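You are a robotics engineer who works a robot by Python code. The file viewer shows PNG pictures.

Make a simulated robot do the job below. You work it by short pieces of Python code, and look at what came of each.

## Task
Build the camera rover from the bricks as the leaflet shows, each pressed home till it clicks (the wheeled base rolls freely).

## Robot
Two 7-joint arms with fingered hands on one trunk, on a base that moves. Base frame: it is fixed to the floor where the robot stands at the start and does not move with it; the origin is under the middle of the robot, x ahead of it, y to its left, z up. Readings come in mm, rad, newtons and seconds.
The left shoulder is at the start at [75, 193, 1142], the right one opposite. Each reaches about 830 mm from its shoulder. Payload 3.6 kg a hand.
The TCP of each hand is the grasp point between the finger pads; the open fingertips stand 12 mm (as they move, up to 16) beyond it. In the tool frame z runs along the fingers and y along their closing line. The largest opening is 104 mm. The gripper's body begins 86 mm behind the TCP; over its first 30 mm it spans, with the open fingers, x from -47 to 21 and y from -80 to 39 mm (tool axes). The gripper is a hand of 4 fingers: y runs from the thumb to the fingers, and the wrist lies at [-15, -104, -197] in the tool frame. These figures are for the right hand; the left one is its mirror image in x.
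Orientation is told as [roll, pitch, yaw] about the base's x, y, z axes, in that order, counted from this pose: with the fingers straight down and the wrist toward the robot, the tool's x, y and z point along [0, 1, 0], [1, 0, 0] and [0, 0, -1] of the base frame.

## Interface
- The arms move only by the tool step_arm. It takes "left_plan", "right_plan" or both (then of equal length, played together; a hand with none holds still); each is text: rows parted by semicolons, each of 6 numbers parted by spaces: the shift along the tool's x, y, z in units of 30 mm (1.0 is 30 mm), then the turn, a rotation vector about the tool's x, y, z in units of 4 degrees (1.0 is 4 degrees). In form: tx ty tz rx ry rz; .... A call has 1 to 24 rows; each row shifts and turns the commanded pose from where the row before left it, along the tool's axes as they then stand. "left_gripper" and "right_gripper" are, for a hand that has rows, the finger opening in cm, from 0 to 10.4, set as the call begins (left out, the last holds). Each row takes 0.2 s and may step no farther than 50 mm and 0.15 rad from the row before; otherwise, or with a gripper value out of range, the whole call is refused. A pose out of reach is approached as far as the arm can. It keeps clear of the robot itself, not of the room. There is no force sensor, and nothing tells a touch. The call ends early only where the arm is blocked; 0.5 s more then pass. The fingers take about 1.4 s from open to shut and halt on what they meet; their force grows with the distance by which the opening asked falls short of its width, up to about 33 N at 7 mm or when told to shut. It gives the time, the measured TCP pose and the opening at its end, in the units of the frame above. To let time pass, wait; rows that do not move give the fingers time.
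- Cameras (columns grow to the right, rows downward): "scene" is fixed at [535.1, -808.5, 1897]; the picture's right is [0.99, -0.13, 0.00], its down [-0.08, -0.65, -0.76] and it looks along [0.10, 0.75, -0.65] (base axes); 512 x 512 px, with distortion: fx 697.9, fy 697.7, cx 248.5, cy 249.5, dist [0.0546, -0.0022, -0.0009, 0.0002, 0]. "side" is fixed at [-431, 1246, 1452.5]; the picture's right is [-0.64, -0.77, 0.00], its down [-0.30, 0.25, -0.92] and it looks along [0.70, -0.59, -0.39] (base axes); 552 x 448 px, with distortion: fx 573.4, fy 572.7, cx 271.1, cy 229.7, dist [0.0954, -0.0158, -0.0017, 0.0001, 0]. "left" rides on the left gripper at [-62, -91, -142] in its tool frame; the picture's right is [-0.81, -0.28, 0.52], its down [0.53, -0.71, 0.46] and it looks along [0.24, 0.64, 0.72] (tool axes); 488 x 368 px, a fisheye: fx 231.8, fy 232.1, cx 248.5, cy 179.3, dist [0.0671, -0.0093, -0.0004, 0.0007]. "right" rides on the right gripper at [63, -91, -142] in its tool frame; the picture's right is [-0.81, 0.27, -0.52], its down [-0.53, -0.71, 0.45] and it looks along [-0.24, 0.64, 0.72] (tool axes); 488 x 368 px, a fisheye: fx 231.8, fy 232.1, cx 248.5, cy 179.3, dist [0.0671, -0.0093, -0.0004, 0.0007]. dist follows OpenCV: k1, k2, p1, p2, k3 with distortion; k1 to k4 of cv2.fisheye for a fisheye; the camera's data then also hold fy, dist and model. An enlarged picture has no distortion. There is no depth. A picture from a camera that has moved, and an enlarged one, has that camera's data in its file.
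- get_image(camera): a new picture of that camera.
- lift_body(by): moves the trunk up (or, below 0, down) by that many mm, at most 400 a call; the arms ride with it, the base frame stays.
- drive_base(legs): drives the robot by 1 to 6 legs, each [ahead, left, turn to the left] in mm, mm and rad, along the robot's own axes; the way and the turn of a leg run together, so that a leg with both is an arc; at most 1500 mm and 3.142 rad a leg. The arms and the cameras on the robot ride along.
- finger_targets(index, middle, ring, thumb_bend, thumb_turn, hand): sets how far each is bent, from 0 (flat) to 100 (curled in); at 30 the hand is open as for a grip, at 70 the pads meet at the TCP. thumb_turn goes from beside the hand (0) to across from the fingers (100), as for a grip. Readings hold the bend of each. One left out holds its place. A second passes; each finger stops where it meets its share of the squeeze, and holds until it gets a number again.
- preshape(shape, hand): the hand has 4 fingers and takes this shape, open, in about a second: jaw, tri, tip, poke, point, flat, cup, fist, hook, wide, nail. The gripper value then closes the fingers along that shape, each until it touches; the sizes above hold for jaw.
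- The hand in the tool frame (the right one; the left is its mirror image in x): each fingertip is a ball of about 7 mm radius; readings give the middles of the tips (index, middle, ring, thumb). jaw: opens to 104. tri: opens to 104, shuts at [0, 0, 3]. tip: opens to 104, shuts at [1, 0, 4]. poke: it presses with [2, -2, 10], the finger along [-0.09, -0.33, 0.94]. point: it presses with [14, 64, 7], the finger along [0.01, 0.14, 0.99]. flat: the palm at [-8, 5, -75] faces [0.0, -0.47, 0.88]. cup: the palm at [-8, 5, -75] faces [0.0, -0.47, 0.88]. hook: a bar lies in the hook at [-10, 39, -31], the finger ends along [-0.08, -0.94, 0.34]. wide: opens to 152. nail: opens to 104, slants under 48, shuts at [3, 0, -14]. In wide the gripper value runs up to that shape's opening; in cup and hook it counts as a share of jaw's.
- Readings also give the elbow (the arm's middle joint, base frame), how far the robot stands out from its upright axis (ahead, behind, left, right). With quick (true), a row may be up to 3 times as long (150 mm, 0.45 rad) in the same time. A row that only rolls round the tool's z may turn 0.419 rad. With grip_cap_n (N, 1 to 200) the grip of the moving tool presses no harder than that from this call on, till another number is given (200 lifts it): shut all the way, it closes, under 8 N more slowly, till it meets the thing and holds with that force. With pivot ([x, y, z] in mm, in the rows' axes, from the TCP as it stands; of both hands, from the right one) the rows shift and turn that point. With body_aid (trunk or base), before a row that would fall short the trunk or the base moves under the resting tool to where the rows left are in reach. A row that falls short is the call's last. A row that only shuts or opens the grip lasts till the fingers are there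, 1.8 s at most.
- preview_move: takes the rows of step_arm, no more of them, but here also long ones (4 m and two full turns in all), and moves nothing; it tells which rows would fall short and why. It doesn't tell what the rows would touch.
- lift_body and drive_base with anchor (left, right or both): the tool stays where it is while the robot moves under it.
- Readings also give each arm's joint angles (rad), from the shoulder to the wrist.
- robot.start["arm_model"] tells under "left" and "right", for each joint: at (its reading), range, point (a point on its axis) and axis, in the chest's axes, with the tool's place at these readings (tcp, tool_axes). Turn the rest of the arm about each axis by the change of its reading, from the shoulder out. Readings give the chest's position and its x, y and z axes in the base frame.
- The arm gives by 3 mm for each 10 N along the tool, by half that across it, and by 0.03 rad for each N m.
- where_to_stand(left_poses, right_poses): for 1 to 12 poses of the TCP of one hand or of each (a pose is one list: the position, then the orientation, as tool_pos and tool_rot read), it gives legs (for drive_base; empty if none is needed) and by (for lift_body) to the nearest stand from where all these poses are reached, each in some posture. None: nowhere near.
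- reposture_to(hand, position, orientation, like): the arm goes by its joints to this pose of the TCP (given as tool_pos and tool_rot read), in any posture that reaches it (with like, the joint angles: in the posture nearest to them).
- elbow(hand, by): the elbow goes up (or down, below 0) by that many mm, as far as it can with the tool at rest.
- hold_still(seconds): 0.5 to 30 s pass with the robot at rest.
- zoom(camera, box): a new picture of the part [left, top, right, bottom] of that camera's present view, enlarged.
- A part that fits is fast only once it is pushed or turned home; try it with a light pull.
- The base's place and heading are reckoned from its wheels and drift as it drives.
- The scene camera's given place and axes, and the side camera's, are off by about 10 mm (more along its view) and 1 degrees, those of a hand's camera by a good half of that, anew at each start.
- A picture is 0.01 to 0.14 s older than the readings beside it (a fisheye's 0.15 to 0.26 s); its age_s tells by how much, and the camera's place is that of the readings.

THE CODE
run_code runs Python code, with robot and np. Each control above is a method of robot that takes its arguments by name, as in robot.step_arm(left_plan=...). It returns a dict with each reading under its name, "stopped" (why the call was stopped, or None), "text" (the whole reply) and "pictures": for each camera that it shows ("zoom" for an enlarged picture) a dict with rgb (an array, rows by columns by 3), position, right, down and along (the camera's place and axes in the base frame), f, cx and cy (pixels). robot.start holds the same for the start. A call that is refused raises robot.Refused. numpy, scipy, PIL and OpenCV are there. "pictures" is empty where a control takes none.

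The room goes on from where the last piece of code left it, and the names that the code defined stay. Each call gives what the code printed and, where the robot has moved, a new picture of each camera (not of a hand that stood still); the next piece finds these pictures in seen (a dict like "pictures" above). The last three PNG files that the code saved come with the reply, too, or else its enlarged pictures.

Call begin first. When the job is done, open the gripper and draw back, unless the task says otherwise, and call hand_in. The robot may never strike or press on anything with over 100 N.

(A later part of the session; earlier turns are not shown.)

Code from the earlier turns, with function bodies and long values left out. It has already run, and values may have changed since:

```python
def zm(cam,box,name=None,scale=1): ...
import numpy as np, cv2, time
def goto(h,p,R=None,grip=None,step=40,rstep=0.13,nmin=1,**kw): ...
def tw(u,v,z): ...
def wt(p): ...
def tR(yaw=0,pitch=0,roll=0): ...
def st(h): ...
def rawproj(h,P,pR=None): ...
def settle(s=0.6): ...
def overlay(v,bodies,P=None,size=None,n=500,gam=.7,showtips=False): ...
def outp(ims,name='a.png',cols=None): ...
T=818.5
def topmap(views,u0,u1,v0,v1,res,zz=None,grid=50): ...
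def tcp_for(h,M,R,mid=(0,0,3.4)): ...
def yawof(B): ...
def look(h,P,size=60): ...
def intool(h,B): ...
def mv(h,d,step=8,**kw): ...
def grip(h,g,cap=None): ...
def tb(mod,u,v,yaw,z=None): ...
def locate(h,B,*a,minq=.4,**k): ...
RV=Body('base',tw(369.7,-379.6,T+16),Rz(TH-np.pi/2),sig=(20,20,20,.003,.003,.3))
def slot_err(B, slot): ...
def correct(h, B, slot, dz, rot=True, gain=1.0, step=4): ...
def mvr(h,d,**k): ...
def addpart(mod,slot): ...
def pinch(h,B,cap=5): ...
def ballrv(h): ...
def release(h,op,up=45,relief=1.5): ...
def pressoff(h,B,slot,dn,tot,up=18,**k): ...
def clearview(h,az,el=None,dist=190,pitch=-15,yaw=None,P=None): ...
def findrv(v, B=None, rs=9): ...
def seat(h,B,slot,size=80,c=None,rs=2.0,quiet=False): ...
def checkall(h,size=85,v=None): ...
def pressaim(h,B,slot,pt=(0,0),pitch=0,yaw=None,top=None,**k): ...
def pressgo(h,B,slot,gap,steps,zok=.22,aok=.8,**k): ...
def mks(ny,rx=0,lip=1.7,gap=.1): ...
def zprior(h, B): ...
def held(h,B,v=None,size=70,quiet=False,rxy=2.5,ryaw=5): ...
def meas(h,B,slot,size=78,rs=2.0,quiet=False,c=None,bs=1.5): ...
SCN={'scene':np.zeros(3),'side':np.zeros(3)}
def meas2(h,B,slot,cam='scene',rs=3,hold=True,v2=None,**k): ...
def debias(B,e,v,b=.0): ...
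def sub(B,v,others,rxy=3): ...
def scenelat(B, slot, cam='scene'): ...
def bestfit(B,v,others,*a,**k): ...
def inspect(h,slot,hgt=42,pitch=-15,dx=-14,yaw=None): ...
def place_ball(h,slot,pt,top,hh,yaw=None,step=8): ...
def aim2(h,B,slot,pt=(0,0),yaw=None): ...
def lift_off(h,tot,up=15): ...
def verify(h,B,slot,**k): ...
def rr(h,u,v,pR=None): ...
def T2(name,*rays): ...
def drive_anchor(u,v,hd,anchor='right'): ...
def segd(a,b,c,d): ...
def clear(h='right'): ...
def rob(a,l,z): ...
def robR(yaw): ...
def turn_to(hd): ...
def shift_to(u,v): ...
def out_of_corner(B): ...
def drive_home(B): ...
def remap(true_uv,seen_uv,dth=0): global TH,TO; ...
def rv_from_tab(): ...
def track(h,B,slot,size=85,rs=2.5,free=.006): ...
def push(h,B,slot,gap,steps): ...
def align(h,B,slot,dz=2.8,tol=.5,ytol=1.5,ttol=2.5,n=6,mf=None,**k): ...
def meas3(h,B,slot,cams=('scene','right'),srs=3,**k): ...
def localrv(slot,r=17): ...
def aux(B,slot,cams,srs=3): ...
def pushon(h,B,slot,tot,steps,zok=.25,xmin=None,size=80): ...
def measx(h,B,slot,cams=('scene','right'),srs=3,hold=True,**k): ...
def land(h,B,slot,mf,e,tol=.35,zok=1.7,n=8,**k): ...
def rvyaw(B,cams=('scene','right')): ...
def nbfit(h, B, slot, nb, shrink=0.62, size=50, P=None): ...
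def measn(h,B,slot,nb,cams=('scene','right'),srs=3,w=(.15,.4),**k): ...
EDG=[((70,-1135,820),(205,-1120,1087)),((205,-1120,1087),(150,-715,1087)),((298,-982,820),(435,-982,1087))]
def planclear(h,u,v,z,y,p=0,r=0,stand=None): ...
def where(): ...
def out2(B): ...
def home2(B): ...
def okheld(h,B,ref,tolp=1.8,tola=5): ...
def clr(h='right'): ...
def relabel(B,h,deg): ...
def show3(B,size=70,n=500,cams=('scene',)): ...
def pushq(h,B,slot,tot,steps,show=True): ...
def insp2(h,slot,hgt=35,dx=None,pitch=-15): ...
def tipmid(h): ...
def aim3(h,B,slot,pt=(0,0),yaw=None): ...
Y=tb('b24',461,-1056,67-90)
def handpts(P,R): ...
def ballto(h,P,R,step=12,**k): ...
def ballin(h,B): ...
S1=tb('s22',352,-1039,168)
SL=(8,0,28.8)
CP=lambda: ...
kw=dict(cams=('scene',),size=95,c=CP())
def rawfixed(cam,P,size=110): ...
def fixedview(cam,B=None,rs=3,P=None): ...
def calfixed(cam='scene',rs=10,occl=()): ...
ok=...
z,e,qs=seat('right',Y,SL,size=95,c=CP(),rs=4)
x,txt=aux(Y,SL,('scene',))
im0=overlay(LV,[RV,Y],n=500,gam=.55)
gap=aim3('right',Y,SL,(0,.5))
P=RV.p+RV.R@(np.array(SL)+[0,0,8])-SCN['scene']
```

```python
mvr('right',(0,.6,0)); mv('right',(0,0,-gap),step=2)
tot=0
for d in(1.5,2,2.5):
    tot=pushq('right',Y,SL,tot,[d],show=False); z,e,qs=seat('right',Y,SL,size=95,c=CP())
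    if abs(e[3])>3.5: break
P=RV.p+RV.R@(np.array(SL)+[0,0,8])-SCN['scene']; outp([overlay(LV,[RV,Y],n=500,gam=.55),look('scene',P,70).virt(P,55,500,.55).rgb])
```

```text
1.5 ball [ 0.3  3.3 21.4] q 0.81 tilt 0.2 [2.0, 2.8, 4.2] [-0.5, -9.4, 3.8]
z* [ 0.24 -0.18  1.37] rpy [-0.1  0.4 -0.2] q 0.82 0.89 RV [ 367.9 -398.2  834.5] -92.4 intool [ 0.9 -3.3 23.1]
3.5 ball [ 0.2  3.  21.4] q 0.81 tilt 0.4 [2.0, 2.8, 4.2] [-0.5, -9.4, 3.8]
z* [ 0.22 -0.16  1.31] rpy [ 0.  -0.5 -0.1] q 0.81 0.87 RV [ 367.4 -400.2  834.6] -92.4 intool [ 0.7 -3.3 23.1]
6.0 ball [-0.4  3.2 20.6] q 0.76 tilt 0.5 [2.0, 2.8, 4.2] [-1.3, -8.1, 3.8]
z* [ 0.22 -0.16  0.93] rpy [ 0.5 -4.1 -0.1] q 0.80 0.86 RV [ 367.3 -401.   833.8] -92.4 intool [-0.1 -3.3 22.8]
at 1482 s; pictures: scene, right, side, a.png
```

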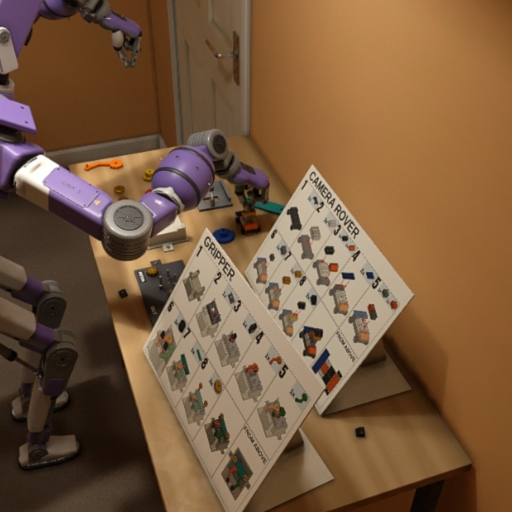

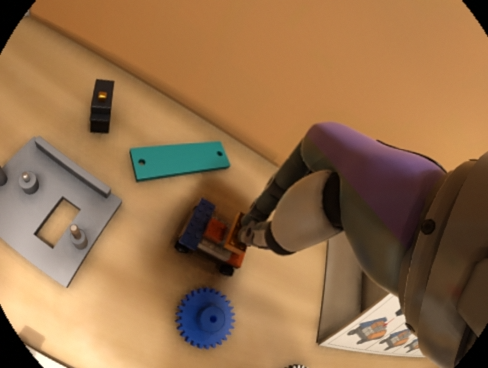

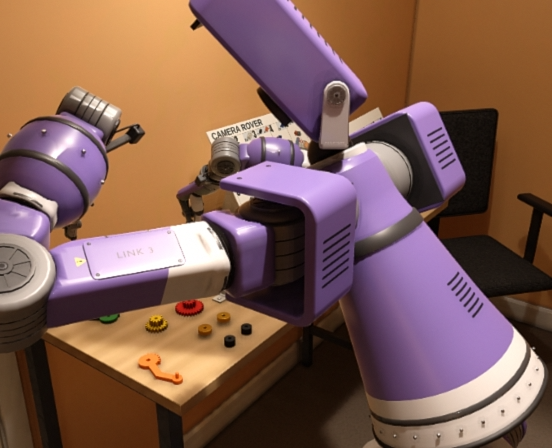

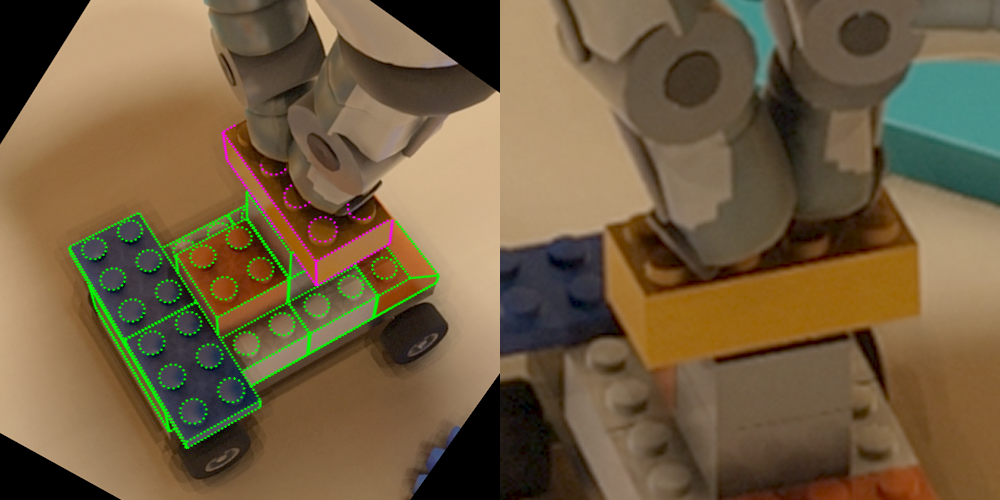

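```python
for d in(2.5,2.5,2.5):
    tot=pushq('right',Y,SL,tot,[d],show=False); z,e,qs=seat('right',Y,SL,size=95,c=CP())
    if abs(e[3])>4 or abs(e[4])>8: break
P=RV.p+RV.R@(np.array(SL)+[0,0,8])-SCN['scene']; outp([overlay(LV,[RV,Y],n=500,gam=.55),look('scene',P,70).virt(P,55,500,.55).rgb])
```

```text
8.5 ball [ 0.4  3.4 20.3] q 0.80 tilt 0.5 [2.0, 2.8, 4.2] [0.2, -9.0, 3.9]
z* [ 0.22 -0.15  0.2 ] rpy [-0.   0.3 -0.1] q 0.80 0.89 RV [ 367.3 -400.1  835.1] -92.4 intool [ 0.9 -3.4 23. ]
11.0 ball [ 0.3  3.4 19.9] q 0.81 tilt 0.3 [2.0, 2.8, 4.2] [0.2, -9.0, 3.9]
z* [ 0.2  -0.15  0.04] rpy [-0.1  0.6 -0.1] q 0.80 0.88 RV [ 367.3 -400.1  835.3] -92.4 intool [ 0.8 -3.6 23.1]
13.5 ball [ 0.3  3.5 19.9] q 0.80 tilt 0.2 [2.0, 2.8, 4.2] [0.2, -9.0, 3.9]
z* [ 0.2  -0.14  0.05] rpy [ 0.   0.6 -0.2] q 0.80 0.89 RV [ 366.1 -398.6  835.1] -92.4 intool [ 0.8 -3.7 23.1]
at 1486 s; pictures: scene, side, a.png
```

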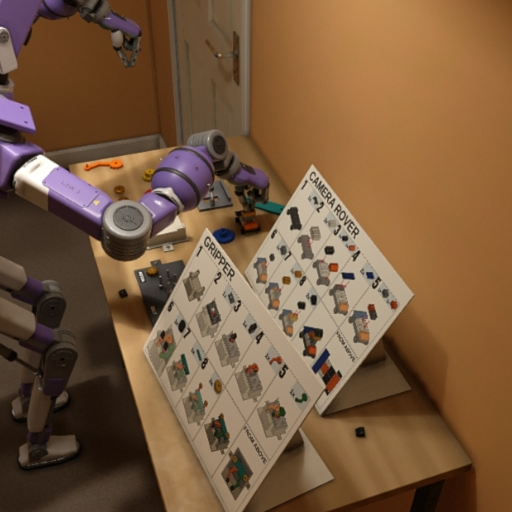

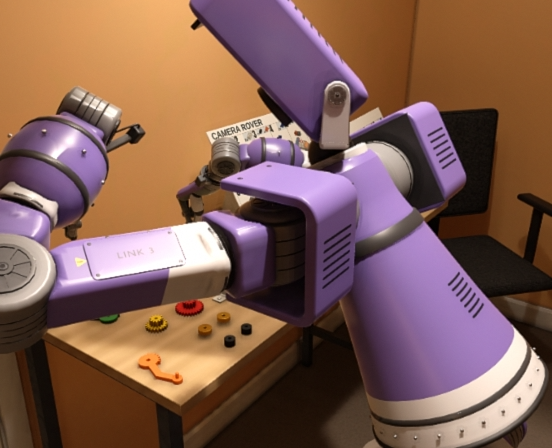

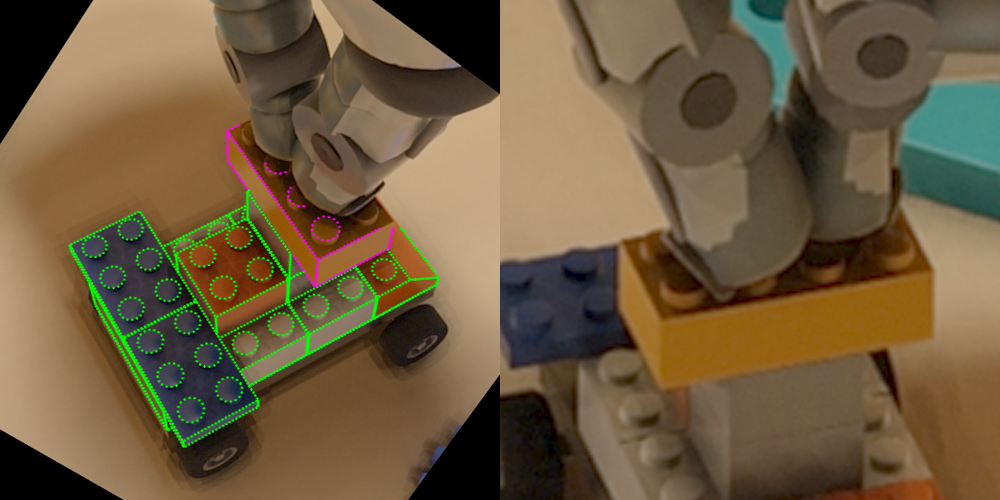

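```python
lift_off('right',tot)
addpart('b24',SL); insp2('right',SL,hgt=28,dx=16,pitch=-18); clr()
Bs=checkall('right',size=100); print(wt(RV.p),yawof(RV)); RVtab=(wt(RV.p),yawof(RV)); im=overlay(LV,[RV],n=600,gam=.55)
goto('right',tw(330,-430,1000),tR(5),step=25); goto('right',rob(430,-270,1160),robR(15),step=25); settle()
z=zm('scene',[225,255,365,420]); outp([im,cv2.resize(z['rgb'],(600,600))])
```

```text
clear: upper 143 fore 142 hand 134 cam 249 | elbow [   5. -634. 1037.] wrist [ 212. -433. 1057.]
  base [0. 0. 0.] z* [-0.28  0.1  -0.11] rpy [ 0.  -0.3 -0.2] (np.int64(94), 96)
  b24 [-8.  0.  0.] z* [-0.27  0.08 -0.15] rpy [-0.3  0.3  0.5] (np.int64(76), 95)
  b24 [8. 0. 0.] z* [-0.01  0.   -0.23] rpy [-0.8  0.3  0.6] (np.int64(70), 97)
  s24 [24.  0.  0.] z* [ 0.07 -0.04  0.03] rpy [-0.4  0.1 -0.3] (np.int64(142), 165)
  b24 [-24.   0.   0.] z* [-0.21  0.03 -0.78] rpy [0.9 2.4 0.2] (np.int64(56), 77)
  p23 [-24.   12.    9.6] z* [ 0.07 -0.01 -0.1 ] rpy [-0.4 -0.6 -0.6] (np.int64(228), 264)
  p23 [-24.  -12.    9.6] z* [-0.04  0.01  0.03] rpy [ 0.7 -0.6 -0.4] (np.int64(270), 304)
  b22 [-8.   0.   9.6] z* [-0.09  0.03 -0.21] rpy [-1.  -0.2 -0. ] (np.int64(168), 222)
  b22 [8.  0.  9.6] z* [-0.01  0.    0.01] rpy [-0.3 -1.7 -0.1] (np.int64(45), 59)
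  b22 [ 8.   0.  19.2] z* [-0.19  0.08 -0.69] rpy [-0.   2.6 -0.2] (np.int64(52), 64)
  b24 [ 8.   0.  28.8] z* [ 0.03 -0.01 -0.01] rpy [-0.   0.2 -0.2] (np.int64(343), 383)
[ 369.34 -400.67  834.69] -92.32979127691975
at 1501 s; pictures: scene, right, side, a.png
```

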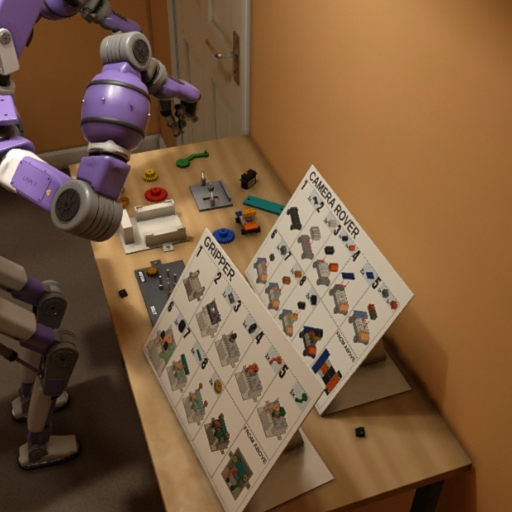

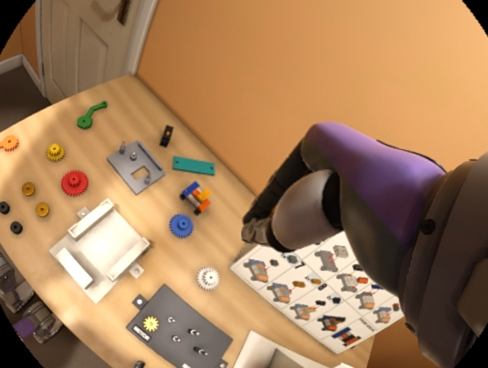

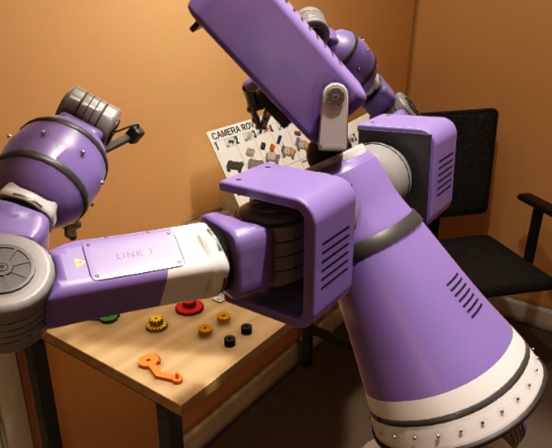

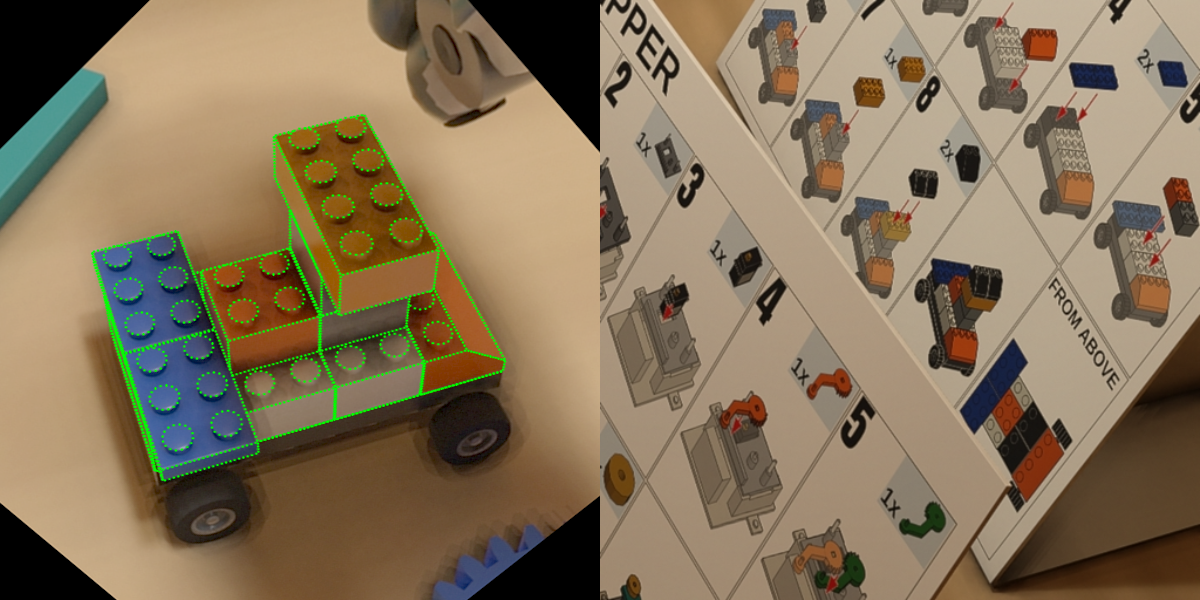

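```python
ims=[]
for P in[(335,-770,885),(330,-850,875),(330,-935,875)]:
    v=look('right',tw(*P),130); ims.append(v.virt(tw(*P),120,600,.6).rgb)
outp(ims)
```

```text
at 1501 s; pictures: a.png
```

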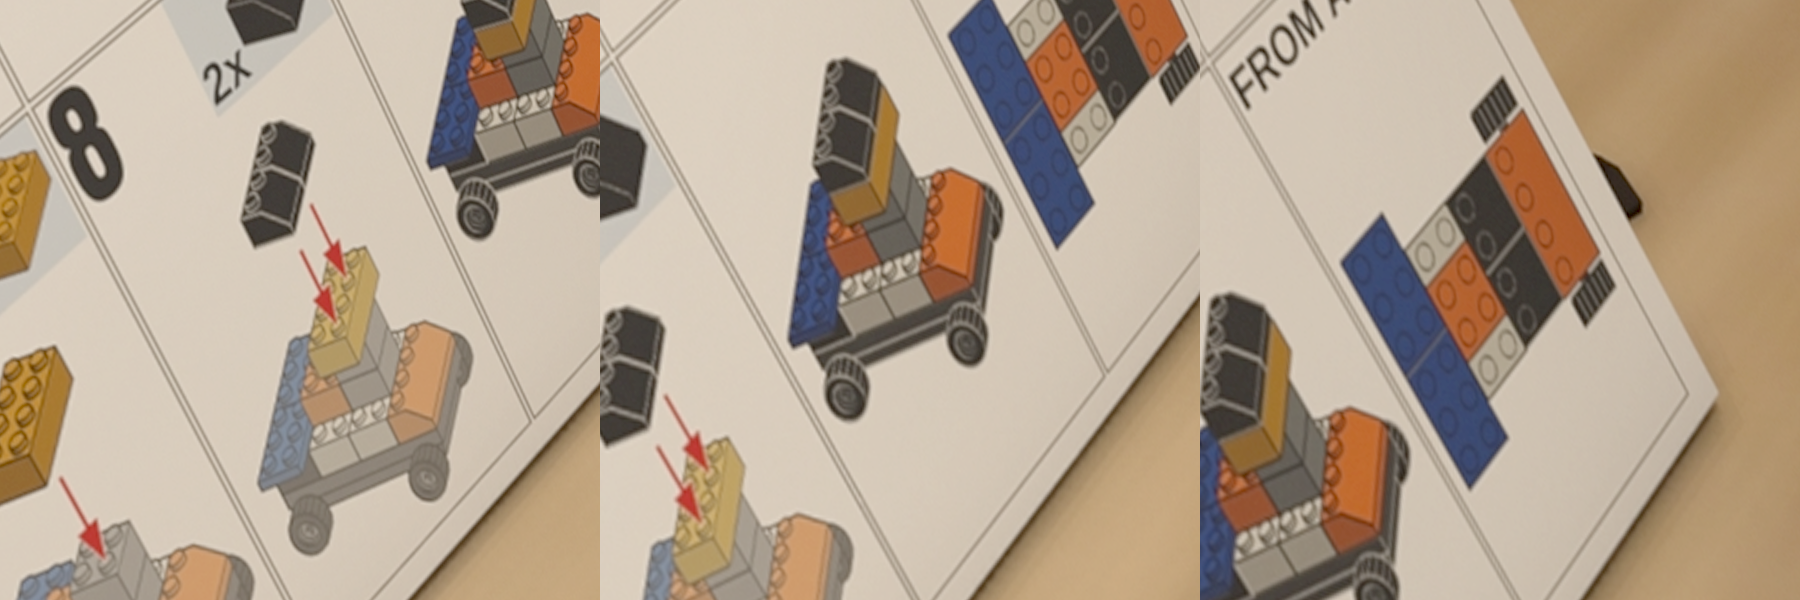

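```python
goto('right',rob(430,-270,1175),robR(15),step=25,grip=28)
shift_to(-470,-300); shift_to(-470,-1000); turn_to(40); shift_to(-375,-1160); settle(.5); clear()
goto('right',tw(330,-1240,1150),tR(75),step=25); clear()
goto('right',tw(350,-1210,1060),tR(85),step=20); settle(); st('right'); clear()
vs=[look('right',tw(u,v,T),260) for u,v in[(200,-1100),(400,-1050)]]
outp([topmap(vs,0,560,-1250,-900,.6)])
```

```text
robot [-465. -303.    0.] 1.0
robot [ -472. -1010.     0.] -0.0
robot [ -375. -1164.     0.] 41.1
  clear: upper 290 fore 266 wrist-hand 117 cam 302 | elbow [   93. -1376.  1165.] wrist [   77. -1176.  1373.]
  clear: upper 294 fore 285 wrist-hand 184 cam 284 | elbow [   92. -1378.  1168.] wrist [  319. -1345.  1345.]
right tab [  349.54 -1210.34  1058.  ] ypr [85.02  0.23  0.06] open 27.0 elb [   93.75 -1366.02  1138.  ] q [1.883, 1.148, -0.67, 0.904, 1.614, -1.738, -0.988]
  clear: upper 275 fore 247 wrist-hand 173 cam 221 | elbow [   97. -1368.  1137.] wrist [  356. -1315.  1255.]
at 1521 s; pictures: scene, right, left, side, a.png
```

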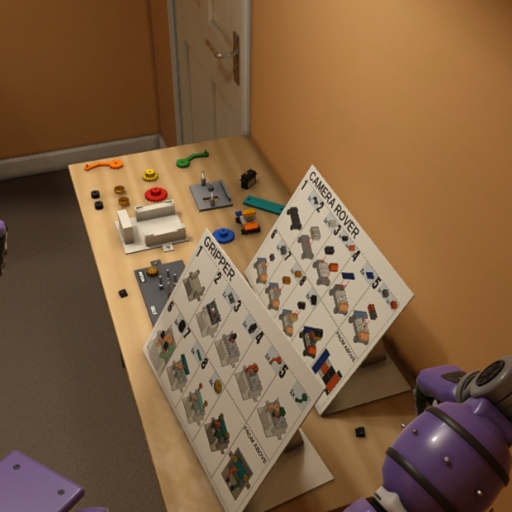

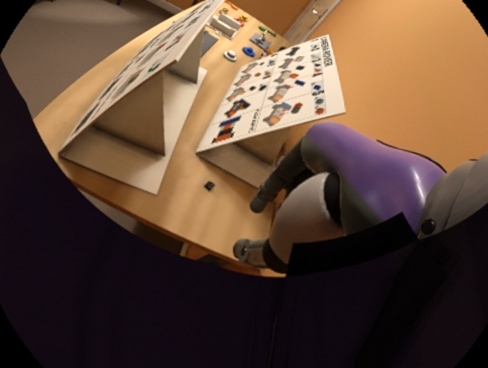

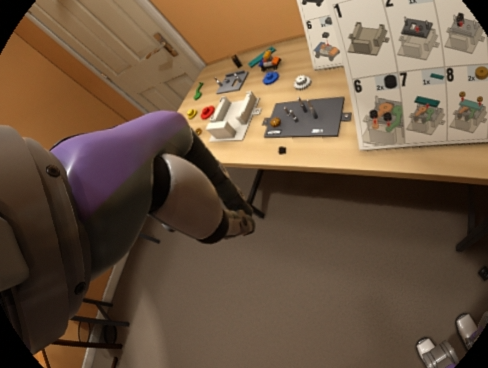

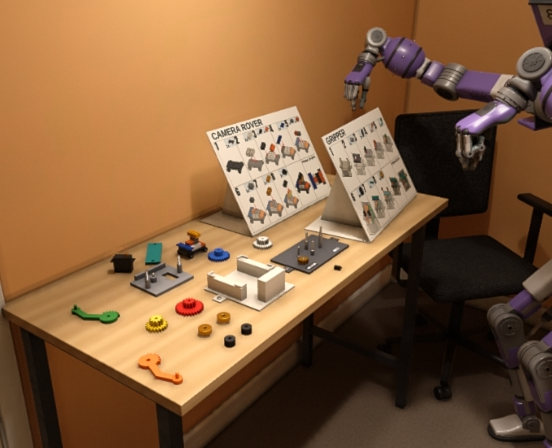

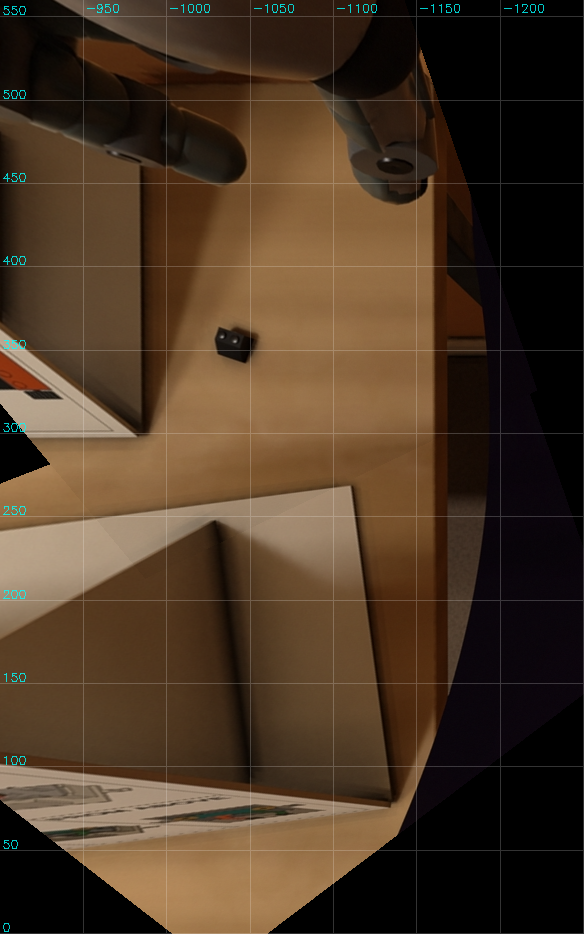

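```python
import glob
fs=sorted(glob.glob('lib*.py'), key=lambda s:int(''.join(c for c in s if c.isdigit()) or 0))
print(fs)
import ast
src={}
for f in fs:
    try:
        t=open(f).read(); tr=ast.parse(t)
        for n in tr.body:
            if isinstance(n,(ast.FunctionDef,ast.ClassDef)):
                src[n.name]=(f,ast.get_source_segment(t,n))
    except Exception as e: print(f,e)
print(len(src))
for k,(f,s) in src.items(): print(f, s.split('\n')[0][:150])
```

```text
['lib1.py', 'lib2.py', 'lib3.py', 'lib4.py', 'lib5.py', 'lib6.py', 'lib7.py', 'lib8.py', 'lib9.py', 'lib10.py', 'lib11.py', 'lib12.py', 'lib13.py', 'lib14.py', 'lib15.py', 'lib16.py', 'lib17.py', 'lib18.py', 'lib19.py', 'lib20.py', 'lib21.py', 'lib22.py', 'lib23.py', 'lib24.py', 'lib25.py', 'lib26.py', 'lib27.py', 'lib28.py', 'lib29.py', 'lib30.py', 'lib31.py', 'lib32.py', 'lib33.py', 'lib34.py', 'lib35.py', 'lib36.py', 'lib37.py', 'lib38.py', 'lib39.py', 'lib40.py', 'lib41.py', 'lib42.py', 'lib43.py', 'lib44.py']
131
lib1.py def rpy2R(r): return Rot.from_euler('xyz',r).as_matrix()@R0
lib1.py def R2rpy(R): return Rot.from_matrix(R@R0.T).as_euler('xyz')
lib1.py def Rz(a): return Rot.from_euler('z',a).as_matrix()
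lib1.py def Rx(a): return Rot.from_euler('x',a).as_matrix()
lib1.py def Ry(a): return Rot.from_euler('y',a).as_matrix()
lib1.py def upd(r):
lib1.py def pose(h): return np.array(ST[h+'_tool_pos'],float),rpy2R(ST[h+'_tool_rot'])
lib1.py def mkrows(p0,Ra,p1,Rb,step=40,rstep=0.13,nmin=1):
lib1.py def fmt(rows): return '; '.join(' '.join('%.5f'%x for x in r) for r in rows)
lib1.py def play(h,rows,grip=None,**kw):
lib1.py def goto(h,p,R=None,grip=None,step=40,rstep=0.13,nmin=1,**kw):
lib1.py def rel(h,d,dR=None,grip=None,step=40,nmin=1,**kw):
lib1.py def prev(h,p,R):
lib1.py def show(h):
lib1.py def base(): print('base',ST['robot x, y, heading'],'chest',ST['chest position'],'travel',ST['trunk travel left (down, up)'],'out',ST['stands out'])
lib2.py def tw(u,v,z): return TO+Rz(TH)@np.array([u,v,z],float)
lib2.py def wt(p): return Rz(TH).T@(np.array(p,float)-TO)
lib2.py def tR(yaw=0,pitch=0,roll=0): return Rz(TH)@rpy2R(np.radians([roll,pitch,yaw]))
lib2.py def drive_to(u,v,hd=0):
lib2.py def st(h):
lib3.py def fk(h,q,chest=None):
lib3.py def ik(h,P,R,q0,chest=None,wq=0.0):
lib3.py def margin(h,q):
lib4.py def Cmat(z):
lib4.py def hecorr(h,pos,C):
lib4.py def campose(h,pR=None):
lib4.py def rawproj(h,P,pR=None):
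lib4.py class View:
lib4.py def settle(s=0.6): return upd(robot.hold_still(seconds=s))
lib6.py def look(h,P,size=60):
lib4.py def tips(h):
lib6.py def fingercaps(h):
lib4.py def hull(v):
lib4.py def boxv(x0,x1,y0,y1,z0,z1): return [(x,y,z) for x in(x0,x1) for y in(y0,y1) for z in(z0,z1)]
lib4.py def mk(nx,ny,H=9.6,slope=False,gap=0.1):
lib4.py class Body:
lib4.py def blocked(P,cam,bodies,caps):
lib4.py def samples(B,v,bodies,ds=0.8):
lib4.py def normals(v,P,Tw):
lib4.py def gmag(v,xy,n,sig):
lib4.py def search(B,views,bodies=None,rxy=6,ryaw=10,dxy=0.4,dyaw=2.5,rz=0):
lib4.py def fit(bodies,views,rng=(1.0,.7,.5,.4,.3,.3),camsig=(.4,.0012),quiet=False,occl=()):
lib4.py def overlay(v,bodies,P=None,size=None,n=500,gam=.7,showtips=False):
lib4.py def outp(ims,name='a.png',cols=None):
lib5.py def tcp_for(h,M,R,mid=(0,0,3.4)): return np.array(M,float)-R@(np.array(mid)+DELTA[h])
lib5.py def fine(h,P,R,tol=.45,rtol=.004,n=3,step=25,**kw):
lib5.py def yawof(B): return np.degrees(np.arctan2(B.R[1,0],B.R[0,0])-TH)
lib8.py def locate(h,B,*a,minq=.4,**k):
lib7.py def rows_t(h,ds):
lib7.py def mv(h,d,step=8,**kw):
lib7.py def grip(h,g,cap=None):
lib7.py def tb(mod,u,v,yaw,z=None): return Body(mod,tw(u,v,T if z is None else z),Rz(TH+np.radians(yaw)),sig=(20,20,3,.002,.002,.3))
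lib7.py def hover(h,B,yaw,hgt,step=30,mid=(0,0,3.4),**kw):
lib7.py def near(a,ref,per=180): return ref+(a-ref+per/2)%per-per/2
lib8.py def quality():
lib9.py def solo(B,v,*a,**k):
lib9.py def tooloff(h,B,want):
lib10.py def carry(h,B,u,v,z,yaw,step=20):
lib10.py def setdown(h,B,u,v,yaw,op,up=30):
lib10.py def approach(h,B,ref,axis,op,zt=13.3,h1=45,mid=(0,0,3.4),off=(0,0),rxy=7,ryaw=10):
lib10.py def descend(h,B,want=(0,0,13.3),tol=.8):
lib10.py def take(h,B,cap=12,lift=15,size=60):
lib11.py def obspose(h,P,az,el,dist,dt=(.25,.45,.86),roll=0):
lib12.py def level(B): B.R=Rz(np.arctan2(B.R[1,0],B.R[0,0]))
lib12.py def slot_err(B,slot):
lib21.py def meas(h,B,slot,size=78,rs=2.0,quiet=False,c=None,bs=1.5):
lib12.py def correct(h,B,slot,dz,rot=True,gain=1.,step=4):
lib13.py def zstar(B,slot,v):
lib13.py def mvr(h,d,**k): return mv(h,Rz(-TH)@RV.R@np.array(d,float),**k)
lib19.py def seat(h,B,slot,size=80,c=None,rs=2.0,quiet=False):
lib14.py def aim(h,B,want,yaw=None,step=6):
lib14.py def unload(h,d):
lib15.py def qof(): return [(abs(e)<1).sum()/max(1,d[7]) for d,e in FITD]
lib26.py def bestfit(B,v,others,*a,**k):
lib16.py def addpart(mod,slot): RV.parts.append((mod,np.array(slot,float)))
lib41.py def okheld(h,B,ref,tolp=1.8,tola=5):
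lib16.py def chkheld(h,B,tolp=2.,tola=5,size=60):
lib16.py def touchdown(h,B,want=(0,0),zt=13.3,zmax=12.9):
lib16.py def pinch(h,B,cap=5):
lib17.py def debias(B,e,v,b=.3):
lib17.py def lower(h,B,slot,tol=.5,n=8,down=4,**k):
lib18.py def ballrv(h):
lib18.py def release(h,op,up=45,relief=1.5):
lib20.py def pressaim(h,B,slot,pt=(0,0),pitch=0,yaw=None,top=None,**k):
lib20.py def pressgo(h,B,slot,gap,steps,zok=.22,aok=.8,**k):
lib18.py def pressoff(h,B,slot,dn,tot,up=18,**k):
lib19.py def findrv(v,B=None,rs=9):
lib19.py def checkall(h,size=85,v=None):
lib21.py def zprior(h,B):
lib21.py def held(h,B,v=None,size=70,quiet=False,rxy=2.5,ryaw=5):
lib44.py def fixedview(cam,B=None,rs=3,P=None):
lib23.py def meas2(h,B,slot,cam='scene',rs=3,hold=True,v2=None,**k):
lib25.py def sub(B,v,others,rxy=3):
lib25.py def scenelat(B,slot,cam='scene'):
lib26.py def inspect(h,slot,hgt=42,pitch=-15,dx=-14,yaw=None):
lib26.py def place_ball(h,slot,pt,top,hh,yaw=None,step=8):
lib30.py def track(h,B,slot,size=85,rs=2.5,free=.006):
lib26.py def aim2(h,B,slot,pt=(0,0),yaw=None):
lib30.py def push(h,B,slot,gap,steps):
lib26.py def lift_off(h,tot,up=15):
lib26.py def verify(h,B,slot,**k):
lib27.py def segd(a,b,c,d):
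lib27.py def clear(h='right'):
lib28.py def rob(a,l,z):
lib28.py def robR(yaw):
lib28.py def turn_to(hd): upd(robot.drive_base(legs=[[0,0,float(TH+np.radians(hd)-ST['robot x, y, heading'][2])]]))
lib28.py def shift_to(u,v):
lib28.py def out_of_corner(B):
lib28.py def drive_home(B):
lib29.py def remap(true_uv,seen_uv,dth=0):
lib31.py def align(h,B,slot,dz=2.8,tol=.5,ytol=1.5,ttol=2.5,n=6,mf=None,**k):
lib32.py def aux(B,slot,cams,srs=3):
lib31.py def meas3(h,B,slot,cams=('scene','right'),srs=3,**k):
lib32.py def localrv(slot,r=17):
lib33.py def pushon(h,B,slot,tot,steps,zok=.25,xmin=None,size=80):
lib34.py def show3(B,size=70,n=500): outp([overlay(LV,[RV,B],n=n,gam=.55)]+[overlay(AUX[c],[RV,B],P=(B.p+RV.p)/2+[0,0,4],n=n,gam=.55,size=size) for c in('scene
lib34.py def measx(h,B,slot,cams=('scene','right'),srs=3,hold=True,**k):
lib35.py def land(h,B,slot,mf,e,tol=.35,zok=1.7,n=8,**k):
lib36.py def rvyaw(B,cams=('scene','right')):
lib37.py def nbfit(h,B,slot,nb,shrink=.62,size=50,P=None):
lib38.py def measn(h,B,slot,nb,cams=('scene','right'),srs=3,w=(.15,.4),**k):
lib39.py def planclear(h,u,v,z,y,p=0,r=0,stand=None):
lib39.py def where(): print('robot',wt([*ST['robot x, y, heading'][:2],0]).round(),round(np.degrees(ST['robot x, y, heading'][2]-TH),1))
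lib40.py def out2(B):
lib40.py def home2(B):
lib42.py def pushq(h,B,slot,tot,steps,show=True):
lib42.py def insp2(h,slot,hgt=35,dx=None,pitch=-15):
lib43.py def tipmid(h): t=np.array(ST[h+'_fingertips']); return (t[0]+t[3])/2
lib43.py def aim3(h,B,slot,pt=(0,0),yaw=None):
lib44.py def rawfixed(cam,P,size=110):
lib44.py def calfixed(cam='scene',rs=10,occl=()):
at 1521 s; pictures: none, as the robot has not moved
```

```python
where(); st('right'); st('left'); clear(); print(S1.desc())
import inspect as _i
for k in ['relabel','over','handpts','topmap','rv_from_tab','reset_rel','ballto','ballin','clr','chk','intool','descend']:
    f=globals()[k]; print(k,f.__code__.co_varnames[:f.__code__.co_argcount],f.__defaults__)
print(EDG)
r=robot.get_image(camera='right'); r2=robot.get_image(camera='scene')
from PIL import Image
Image.fromarray(r['pictures']['right']['rgb']).resize((976,736)).save('a.png'); Image.fromarray(r2['pictures']['scene']['rgb']).resize((900,900)).save('b.png')
```

```text
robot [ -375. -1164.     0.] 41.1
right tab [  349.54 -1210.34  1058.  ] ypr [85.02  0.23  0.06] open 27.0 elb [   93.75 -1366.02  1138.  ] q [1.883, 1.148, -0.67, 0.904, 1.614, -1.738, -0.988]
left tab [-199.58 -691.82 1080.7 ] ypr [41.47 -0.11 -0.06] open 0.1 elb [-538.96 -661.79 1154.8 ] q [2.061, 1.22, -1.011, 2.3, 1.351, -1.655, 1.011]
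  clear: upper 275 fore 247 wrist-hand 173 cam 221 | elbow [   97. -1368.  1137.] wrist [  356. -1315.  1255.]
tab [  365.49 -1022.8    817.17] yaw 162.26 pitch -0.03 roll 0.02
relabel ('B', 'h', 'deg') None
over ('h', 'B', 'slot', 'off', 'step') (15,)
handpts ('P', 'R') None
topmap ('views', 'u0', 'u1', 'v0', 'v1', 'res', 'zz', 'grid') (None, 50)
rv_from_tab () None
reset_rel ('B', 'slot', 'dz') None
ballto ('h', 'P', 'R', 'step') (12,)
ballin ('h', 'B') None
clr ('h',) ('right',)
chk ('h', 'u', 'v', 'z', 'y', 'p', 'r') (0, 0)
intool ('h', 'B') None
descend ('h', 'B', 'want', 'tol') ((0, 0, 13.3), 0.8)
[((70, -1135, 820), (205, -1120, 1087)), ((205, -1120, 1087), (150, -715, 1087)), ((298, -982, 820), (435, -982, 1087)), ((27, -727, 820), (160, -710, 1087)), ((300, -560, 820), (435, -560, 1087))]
at 1521 s; pictures: a.png, b.png
```

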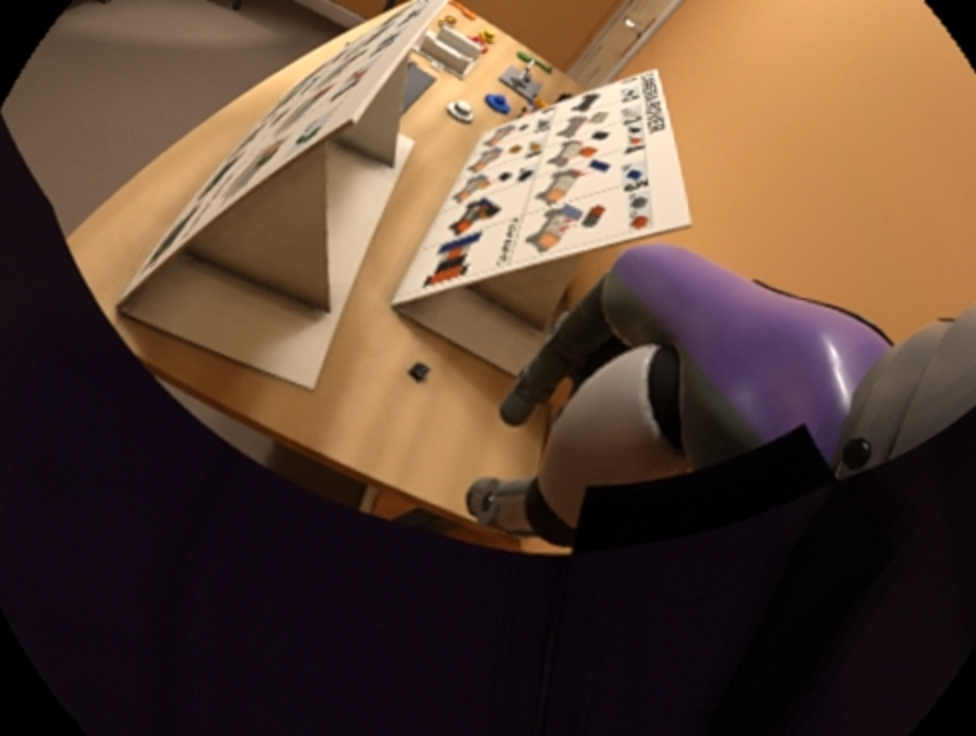

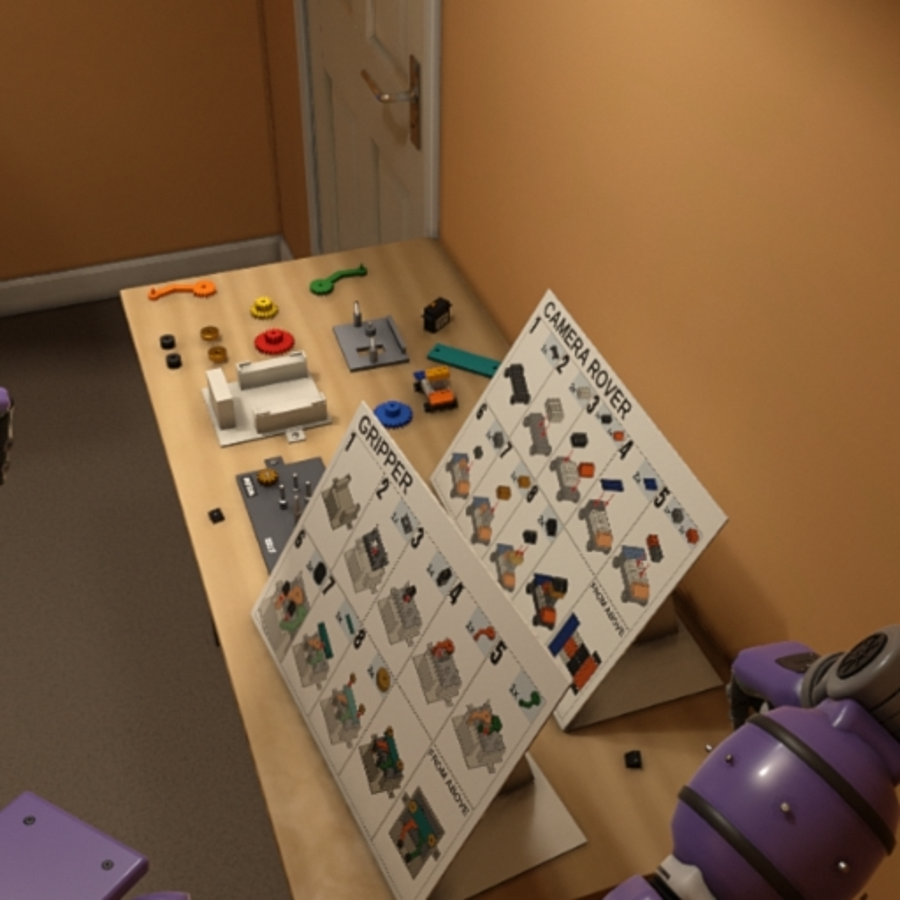

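```python
S1=tb('s22',353,-1043,161)
for a in [(350,-1150,960,75),(350,-1100,900,72),(353,-1060,870,71),(353,-1043,863,71),(353,-1043,832,71)]: planclear('right',*a)
goto('right',tw(350,-1150,960),tR(75),step=20); settle(); clear(); st('right')
v=look('right',S1.p,120); outp([overlay(v,[S1],n=600)])
```

```text
(350, -1150, 960, 75, 0, 0) None err 0.0 q4 1.17 marg 0.66 upper 282 fore 189 hand 164 cam 118 elb [   86. -1383.  1093.] wr [  337. -1255.  1157.]
(350, -1100, 900, 72, 0, 0) None err 0.0 q4 1.17 marg 0.83 upper 254 fore 139 hand 119 cam 84 elb [   90. -1359.  1067.] wr [  332. -1204.  1097.]
(353, -1060, 870, 71, 0, 0) None err 0.0 q4 1.10 marg 0.89 upper 219 fore 111 hand 82 cam 86 elb [   95. -1327.  1051.] wr [  333. -1164.  1067.]
(353, -1043, 863, 71, 0, 0) None err 0.0 q4 1.07 marg 0.90 upper 205 fore 100 hand 68 cam 90 elb [   97. -1313.  1047.] wr [  333. -1147.  1060.]
(353, -1043, 832, 71, 0, 0) None err 0.0 q4 1.02 marg 0.95 upper 199 fore 104 hand 75 cam 104 elb [   94. -1309.  1036.] wr [  333. -1147.  1029.]
  clear: upper 283 fore 190 wrist-hand 166 cam 117 | elbow [   87. -1384.  1094.] wrist [  339. -1256.  1157.]
right tab [  350.01 -1150.74   958.4 ] ypr [75.22 -0.17 -0.17] open 27.0 elb [   87.18 -1379.64  1095.4 ] q [1.531, 1.175, -0.67, 1.161, 1.656, -1.339, -0.742]
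at 1523 s; pictures: scene, right, side, a.png
```

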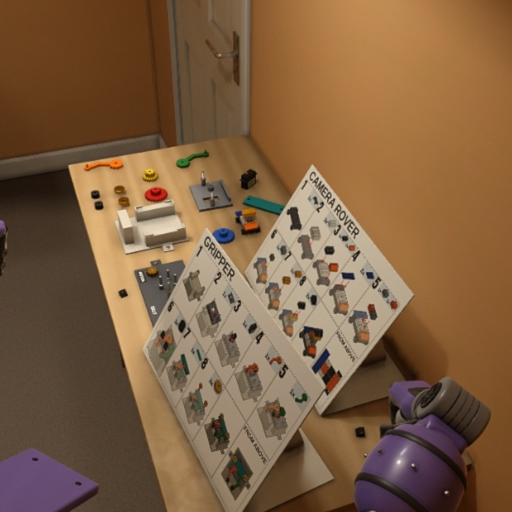

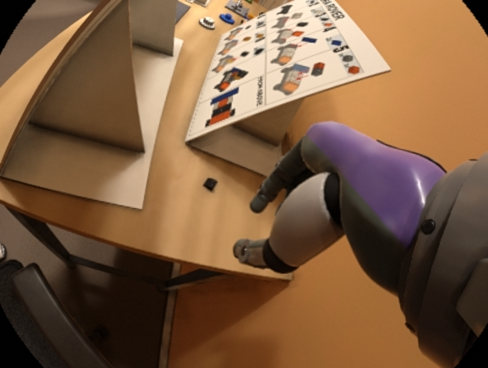

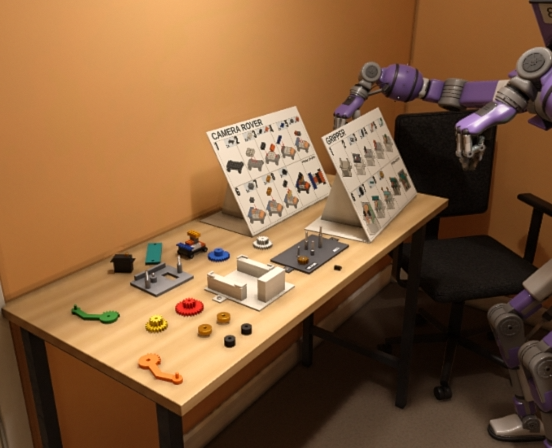

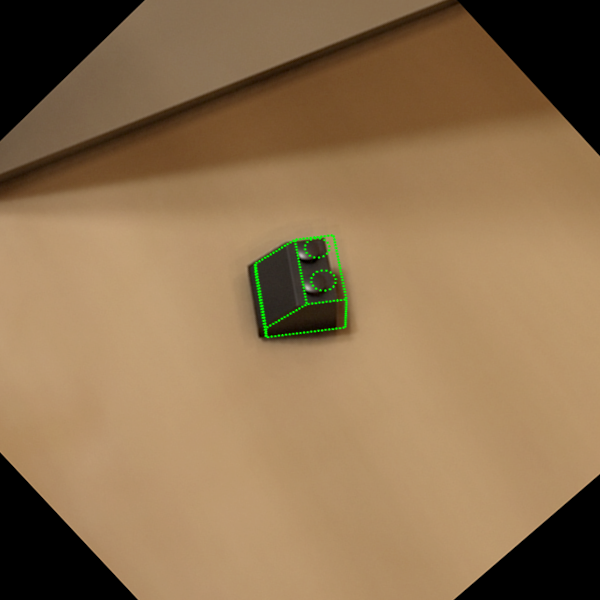

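```python
v=locate('right',S1,rxy=4,ryaw=8); print(S1.desc())
hp=handpts(tw(353,-1043,832),tR(71)); print(type(hp), np.shape(hp))
import dis
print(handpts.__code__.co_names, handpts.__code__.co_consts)
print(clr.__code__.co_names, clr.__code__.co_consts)
r=robot.get_image(camera='right'); im=r['pictures']['right']['rgb'].copy()
import cv2
big=cv2.resize(im,None,fx=2,fy=2,interpolation=cv2.INTER_CUBIC)
for t in np.linspace(0,1,15):
    P=tw(299+136*t,-984,820+267*t); xy=np.array(rawproj('right',P)).ravel()[:2]; cv2.circle(big,(int(xy[0]*2+.5),int(xy[1]*2+.5)),2,(0,255,0),-1)
Image.fromarray(big).save('a.png')
```

```text
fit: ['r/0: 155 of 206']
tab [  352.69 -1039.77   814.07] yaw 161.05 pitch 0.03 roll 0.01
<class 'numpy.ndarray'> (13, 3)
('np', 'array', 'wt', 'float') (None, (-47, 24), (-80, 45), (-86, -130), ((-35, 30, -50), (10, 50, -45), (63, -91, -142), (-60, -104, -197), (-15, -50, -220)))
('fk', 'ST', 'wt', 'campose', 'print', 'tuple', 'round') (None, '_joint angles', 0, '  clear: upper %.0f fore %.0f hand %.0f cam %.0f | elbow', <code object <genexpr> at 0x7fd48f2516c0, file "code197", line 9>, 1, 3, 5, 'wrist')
at 1523 s; pictures: a.png
```

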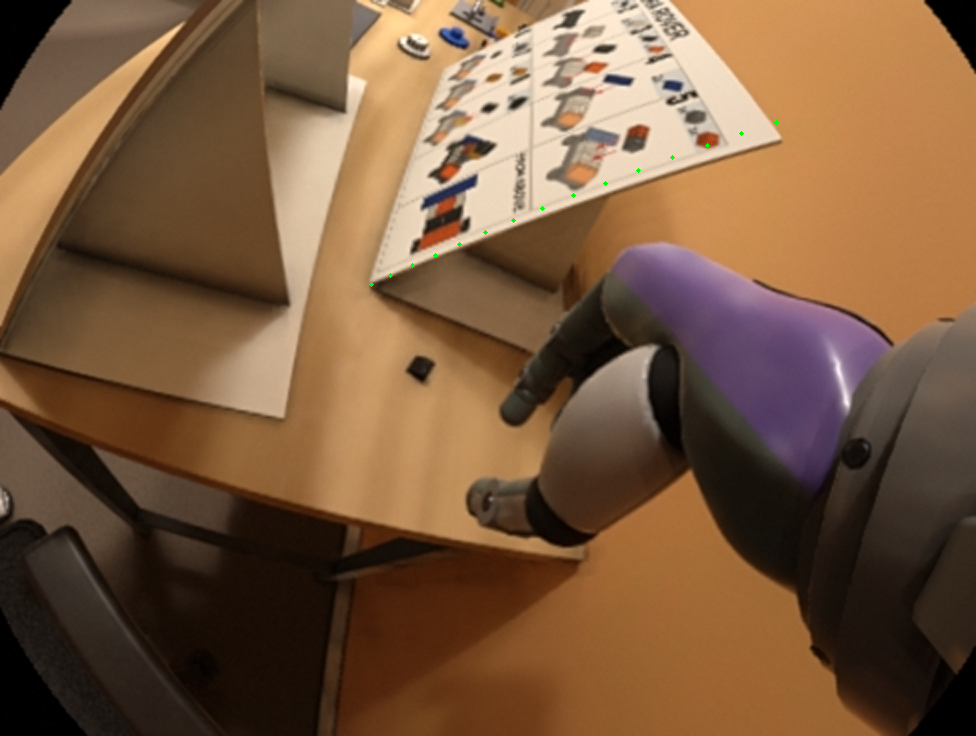

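```python
np.set_printoptions(suppress=True,precision=2)
print(handpts(tw(353,-1041,832),tR(71)).round())
goto('right',tw(350,-1105,900),tR(72),step=15); clear()
goto('right',tw(345,-1085,858),tR(71),step=12,grip=28); settle(); clear(); st('right')
v=locate('right',S1,rxy=4,ryaw=5); print(S1.desc(),intool('right',S1)); outp([overlay(v,[S1],n=600)])
```

```text
[[  371. -1132.   918.]
 [  371. -1132.   962.]
 [  412. -1014.   918.]
 [  412. -1014.   962.]
 [  304. -1109.   918.]
 [  304. -1109.   962.]
 [  345.  -991.   918.]
 [  345.  -991.   962.]
 [  396. -1024.   882.]
 [  360.  -990.   877.]
 [  264. -1107.   974.]
 [  376. -1159.  1029.]
 [  351. -1093.  1052.]]
  clear: upper 255 fore 142 wrist-hand 122 cam 81 | elbow [   89. -1361.  1064.] wrist [  332. -1208.  1099.]
  clear: upper 242 fore 129 wrist-hand 105 cam 83 | elbow [   87. -1351.  1044.] wrist [  326. -1188.  1055.]
right tab [  344.68 -1085.04   857.6 ] ypr [70.92  0.11  0.11] open 27.0 elb [   86.53 -1353.7   1045.5 ] q [1.389, 1.031, -0.703, 1.175, 1.524, -1.101, -0.616]
 fit: ['r/0: 155 of 186']
tab [  352.88 -1039.98   816.53] yaw 161.11 pitch -0.02 roll 0.01 [ 4.89 45.45 40.  ]
at 1527 s; pictures: scene, right, side, a.png
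```

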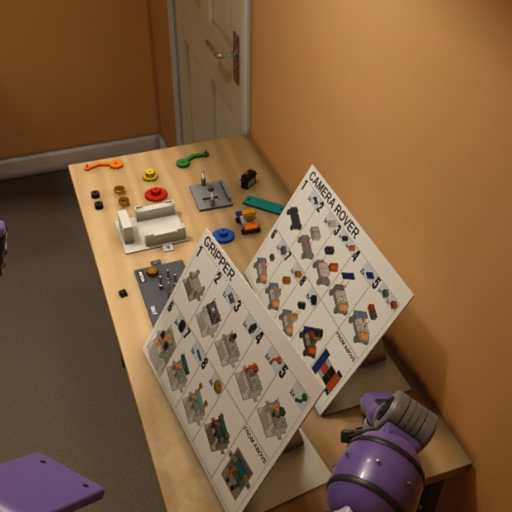

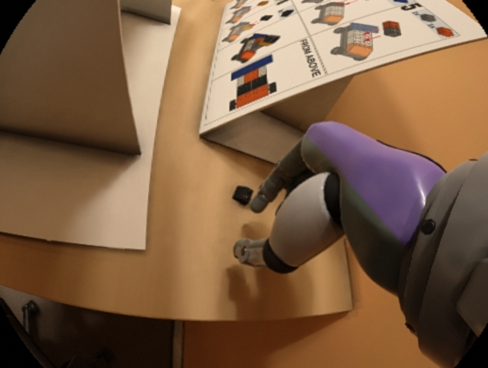

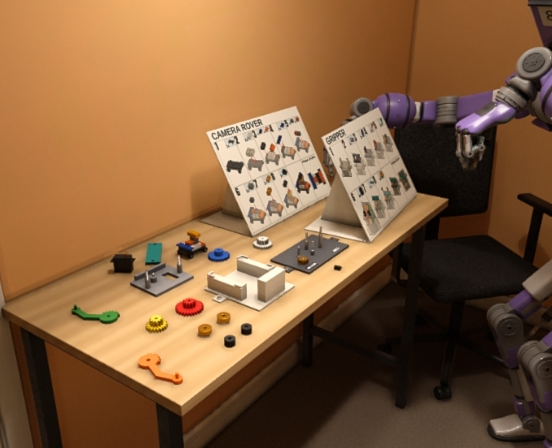

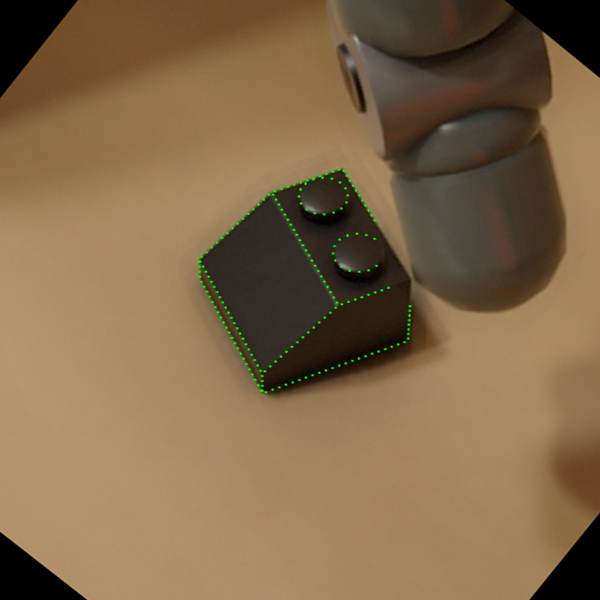

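```python
h='right'; B=S1
R=tR(71); M=B.p+[0,0,24]-B.R[:,0]*3.6
P=tcp_for(h,M,R); print(wt(P))
goto(h,P-R[:,1]*40,R,step=8); goto(h,P-R[:,1]*14,R,step=6); settle(); clear()
v=locate(h,B,rxy=3,ryaw=2.5); print(B.desc(),intool(h,B))
r=robot.zoom(camera='right',box=[230,30,430,230]); Image.fromarray(r['pictures']['zoom']['rgb']).save('b.png')
outp([overlay(v,[B],n=500)])
```

```text
[  358.21 -1041.7    844.92]
  clear: upper 210 fore 112 wrist-hand 83 cam 91 | elbow [   93. -1320.  1037.] wrist [  334. -1159.  1041.]
 fit: ['r/0: 152 of 188']
tab [  352.85 -1040.26   818.16] yaw 160.83 pitch -0.02 roll 0.00 [ 2.33 14.22 25.72]
at 1530 s; pictures: scene, right, side, b.png, a.png
```

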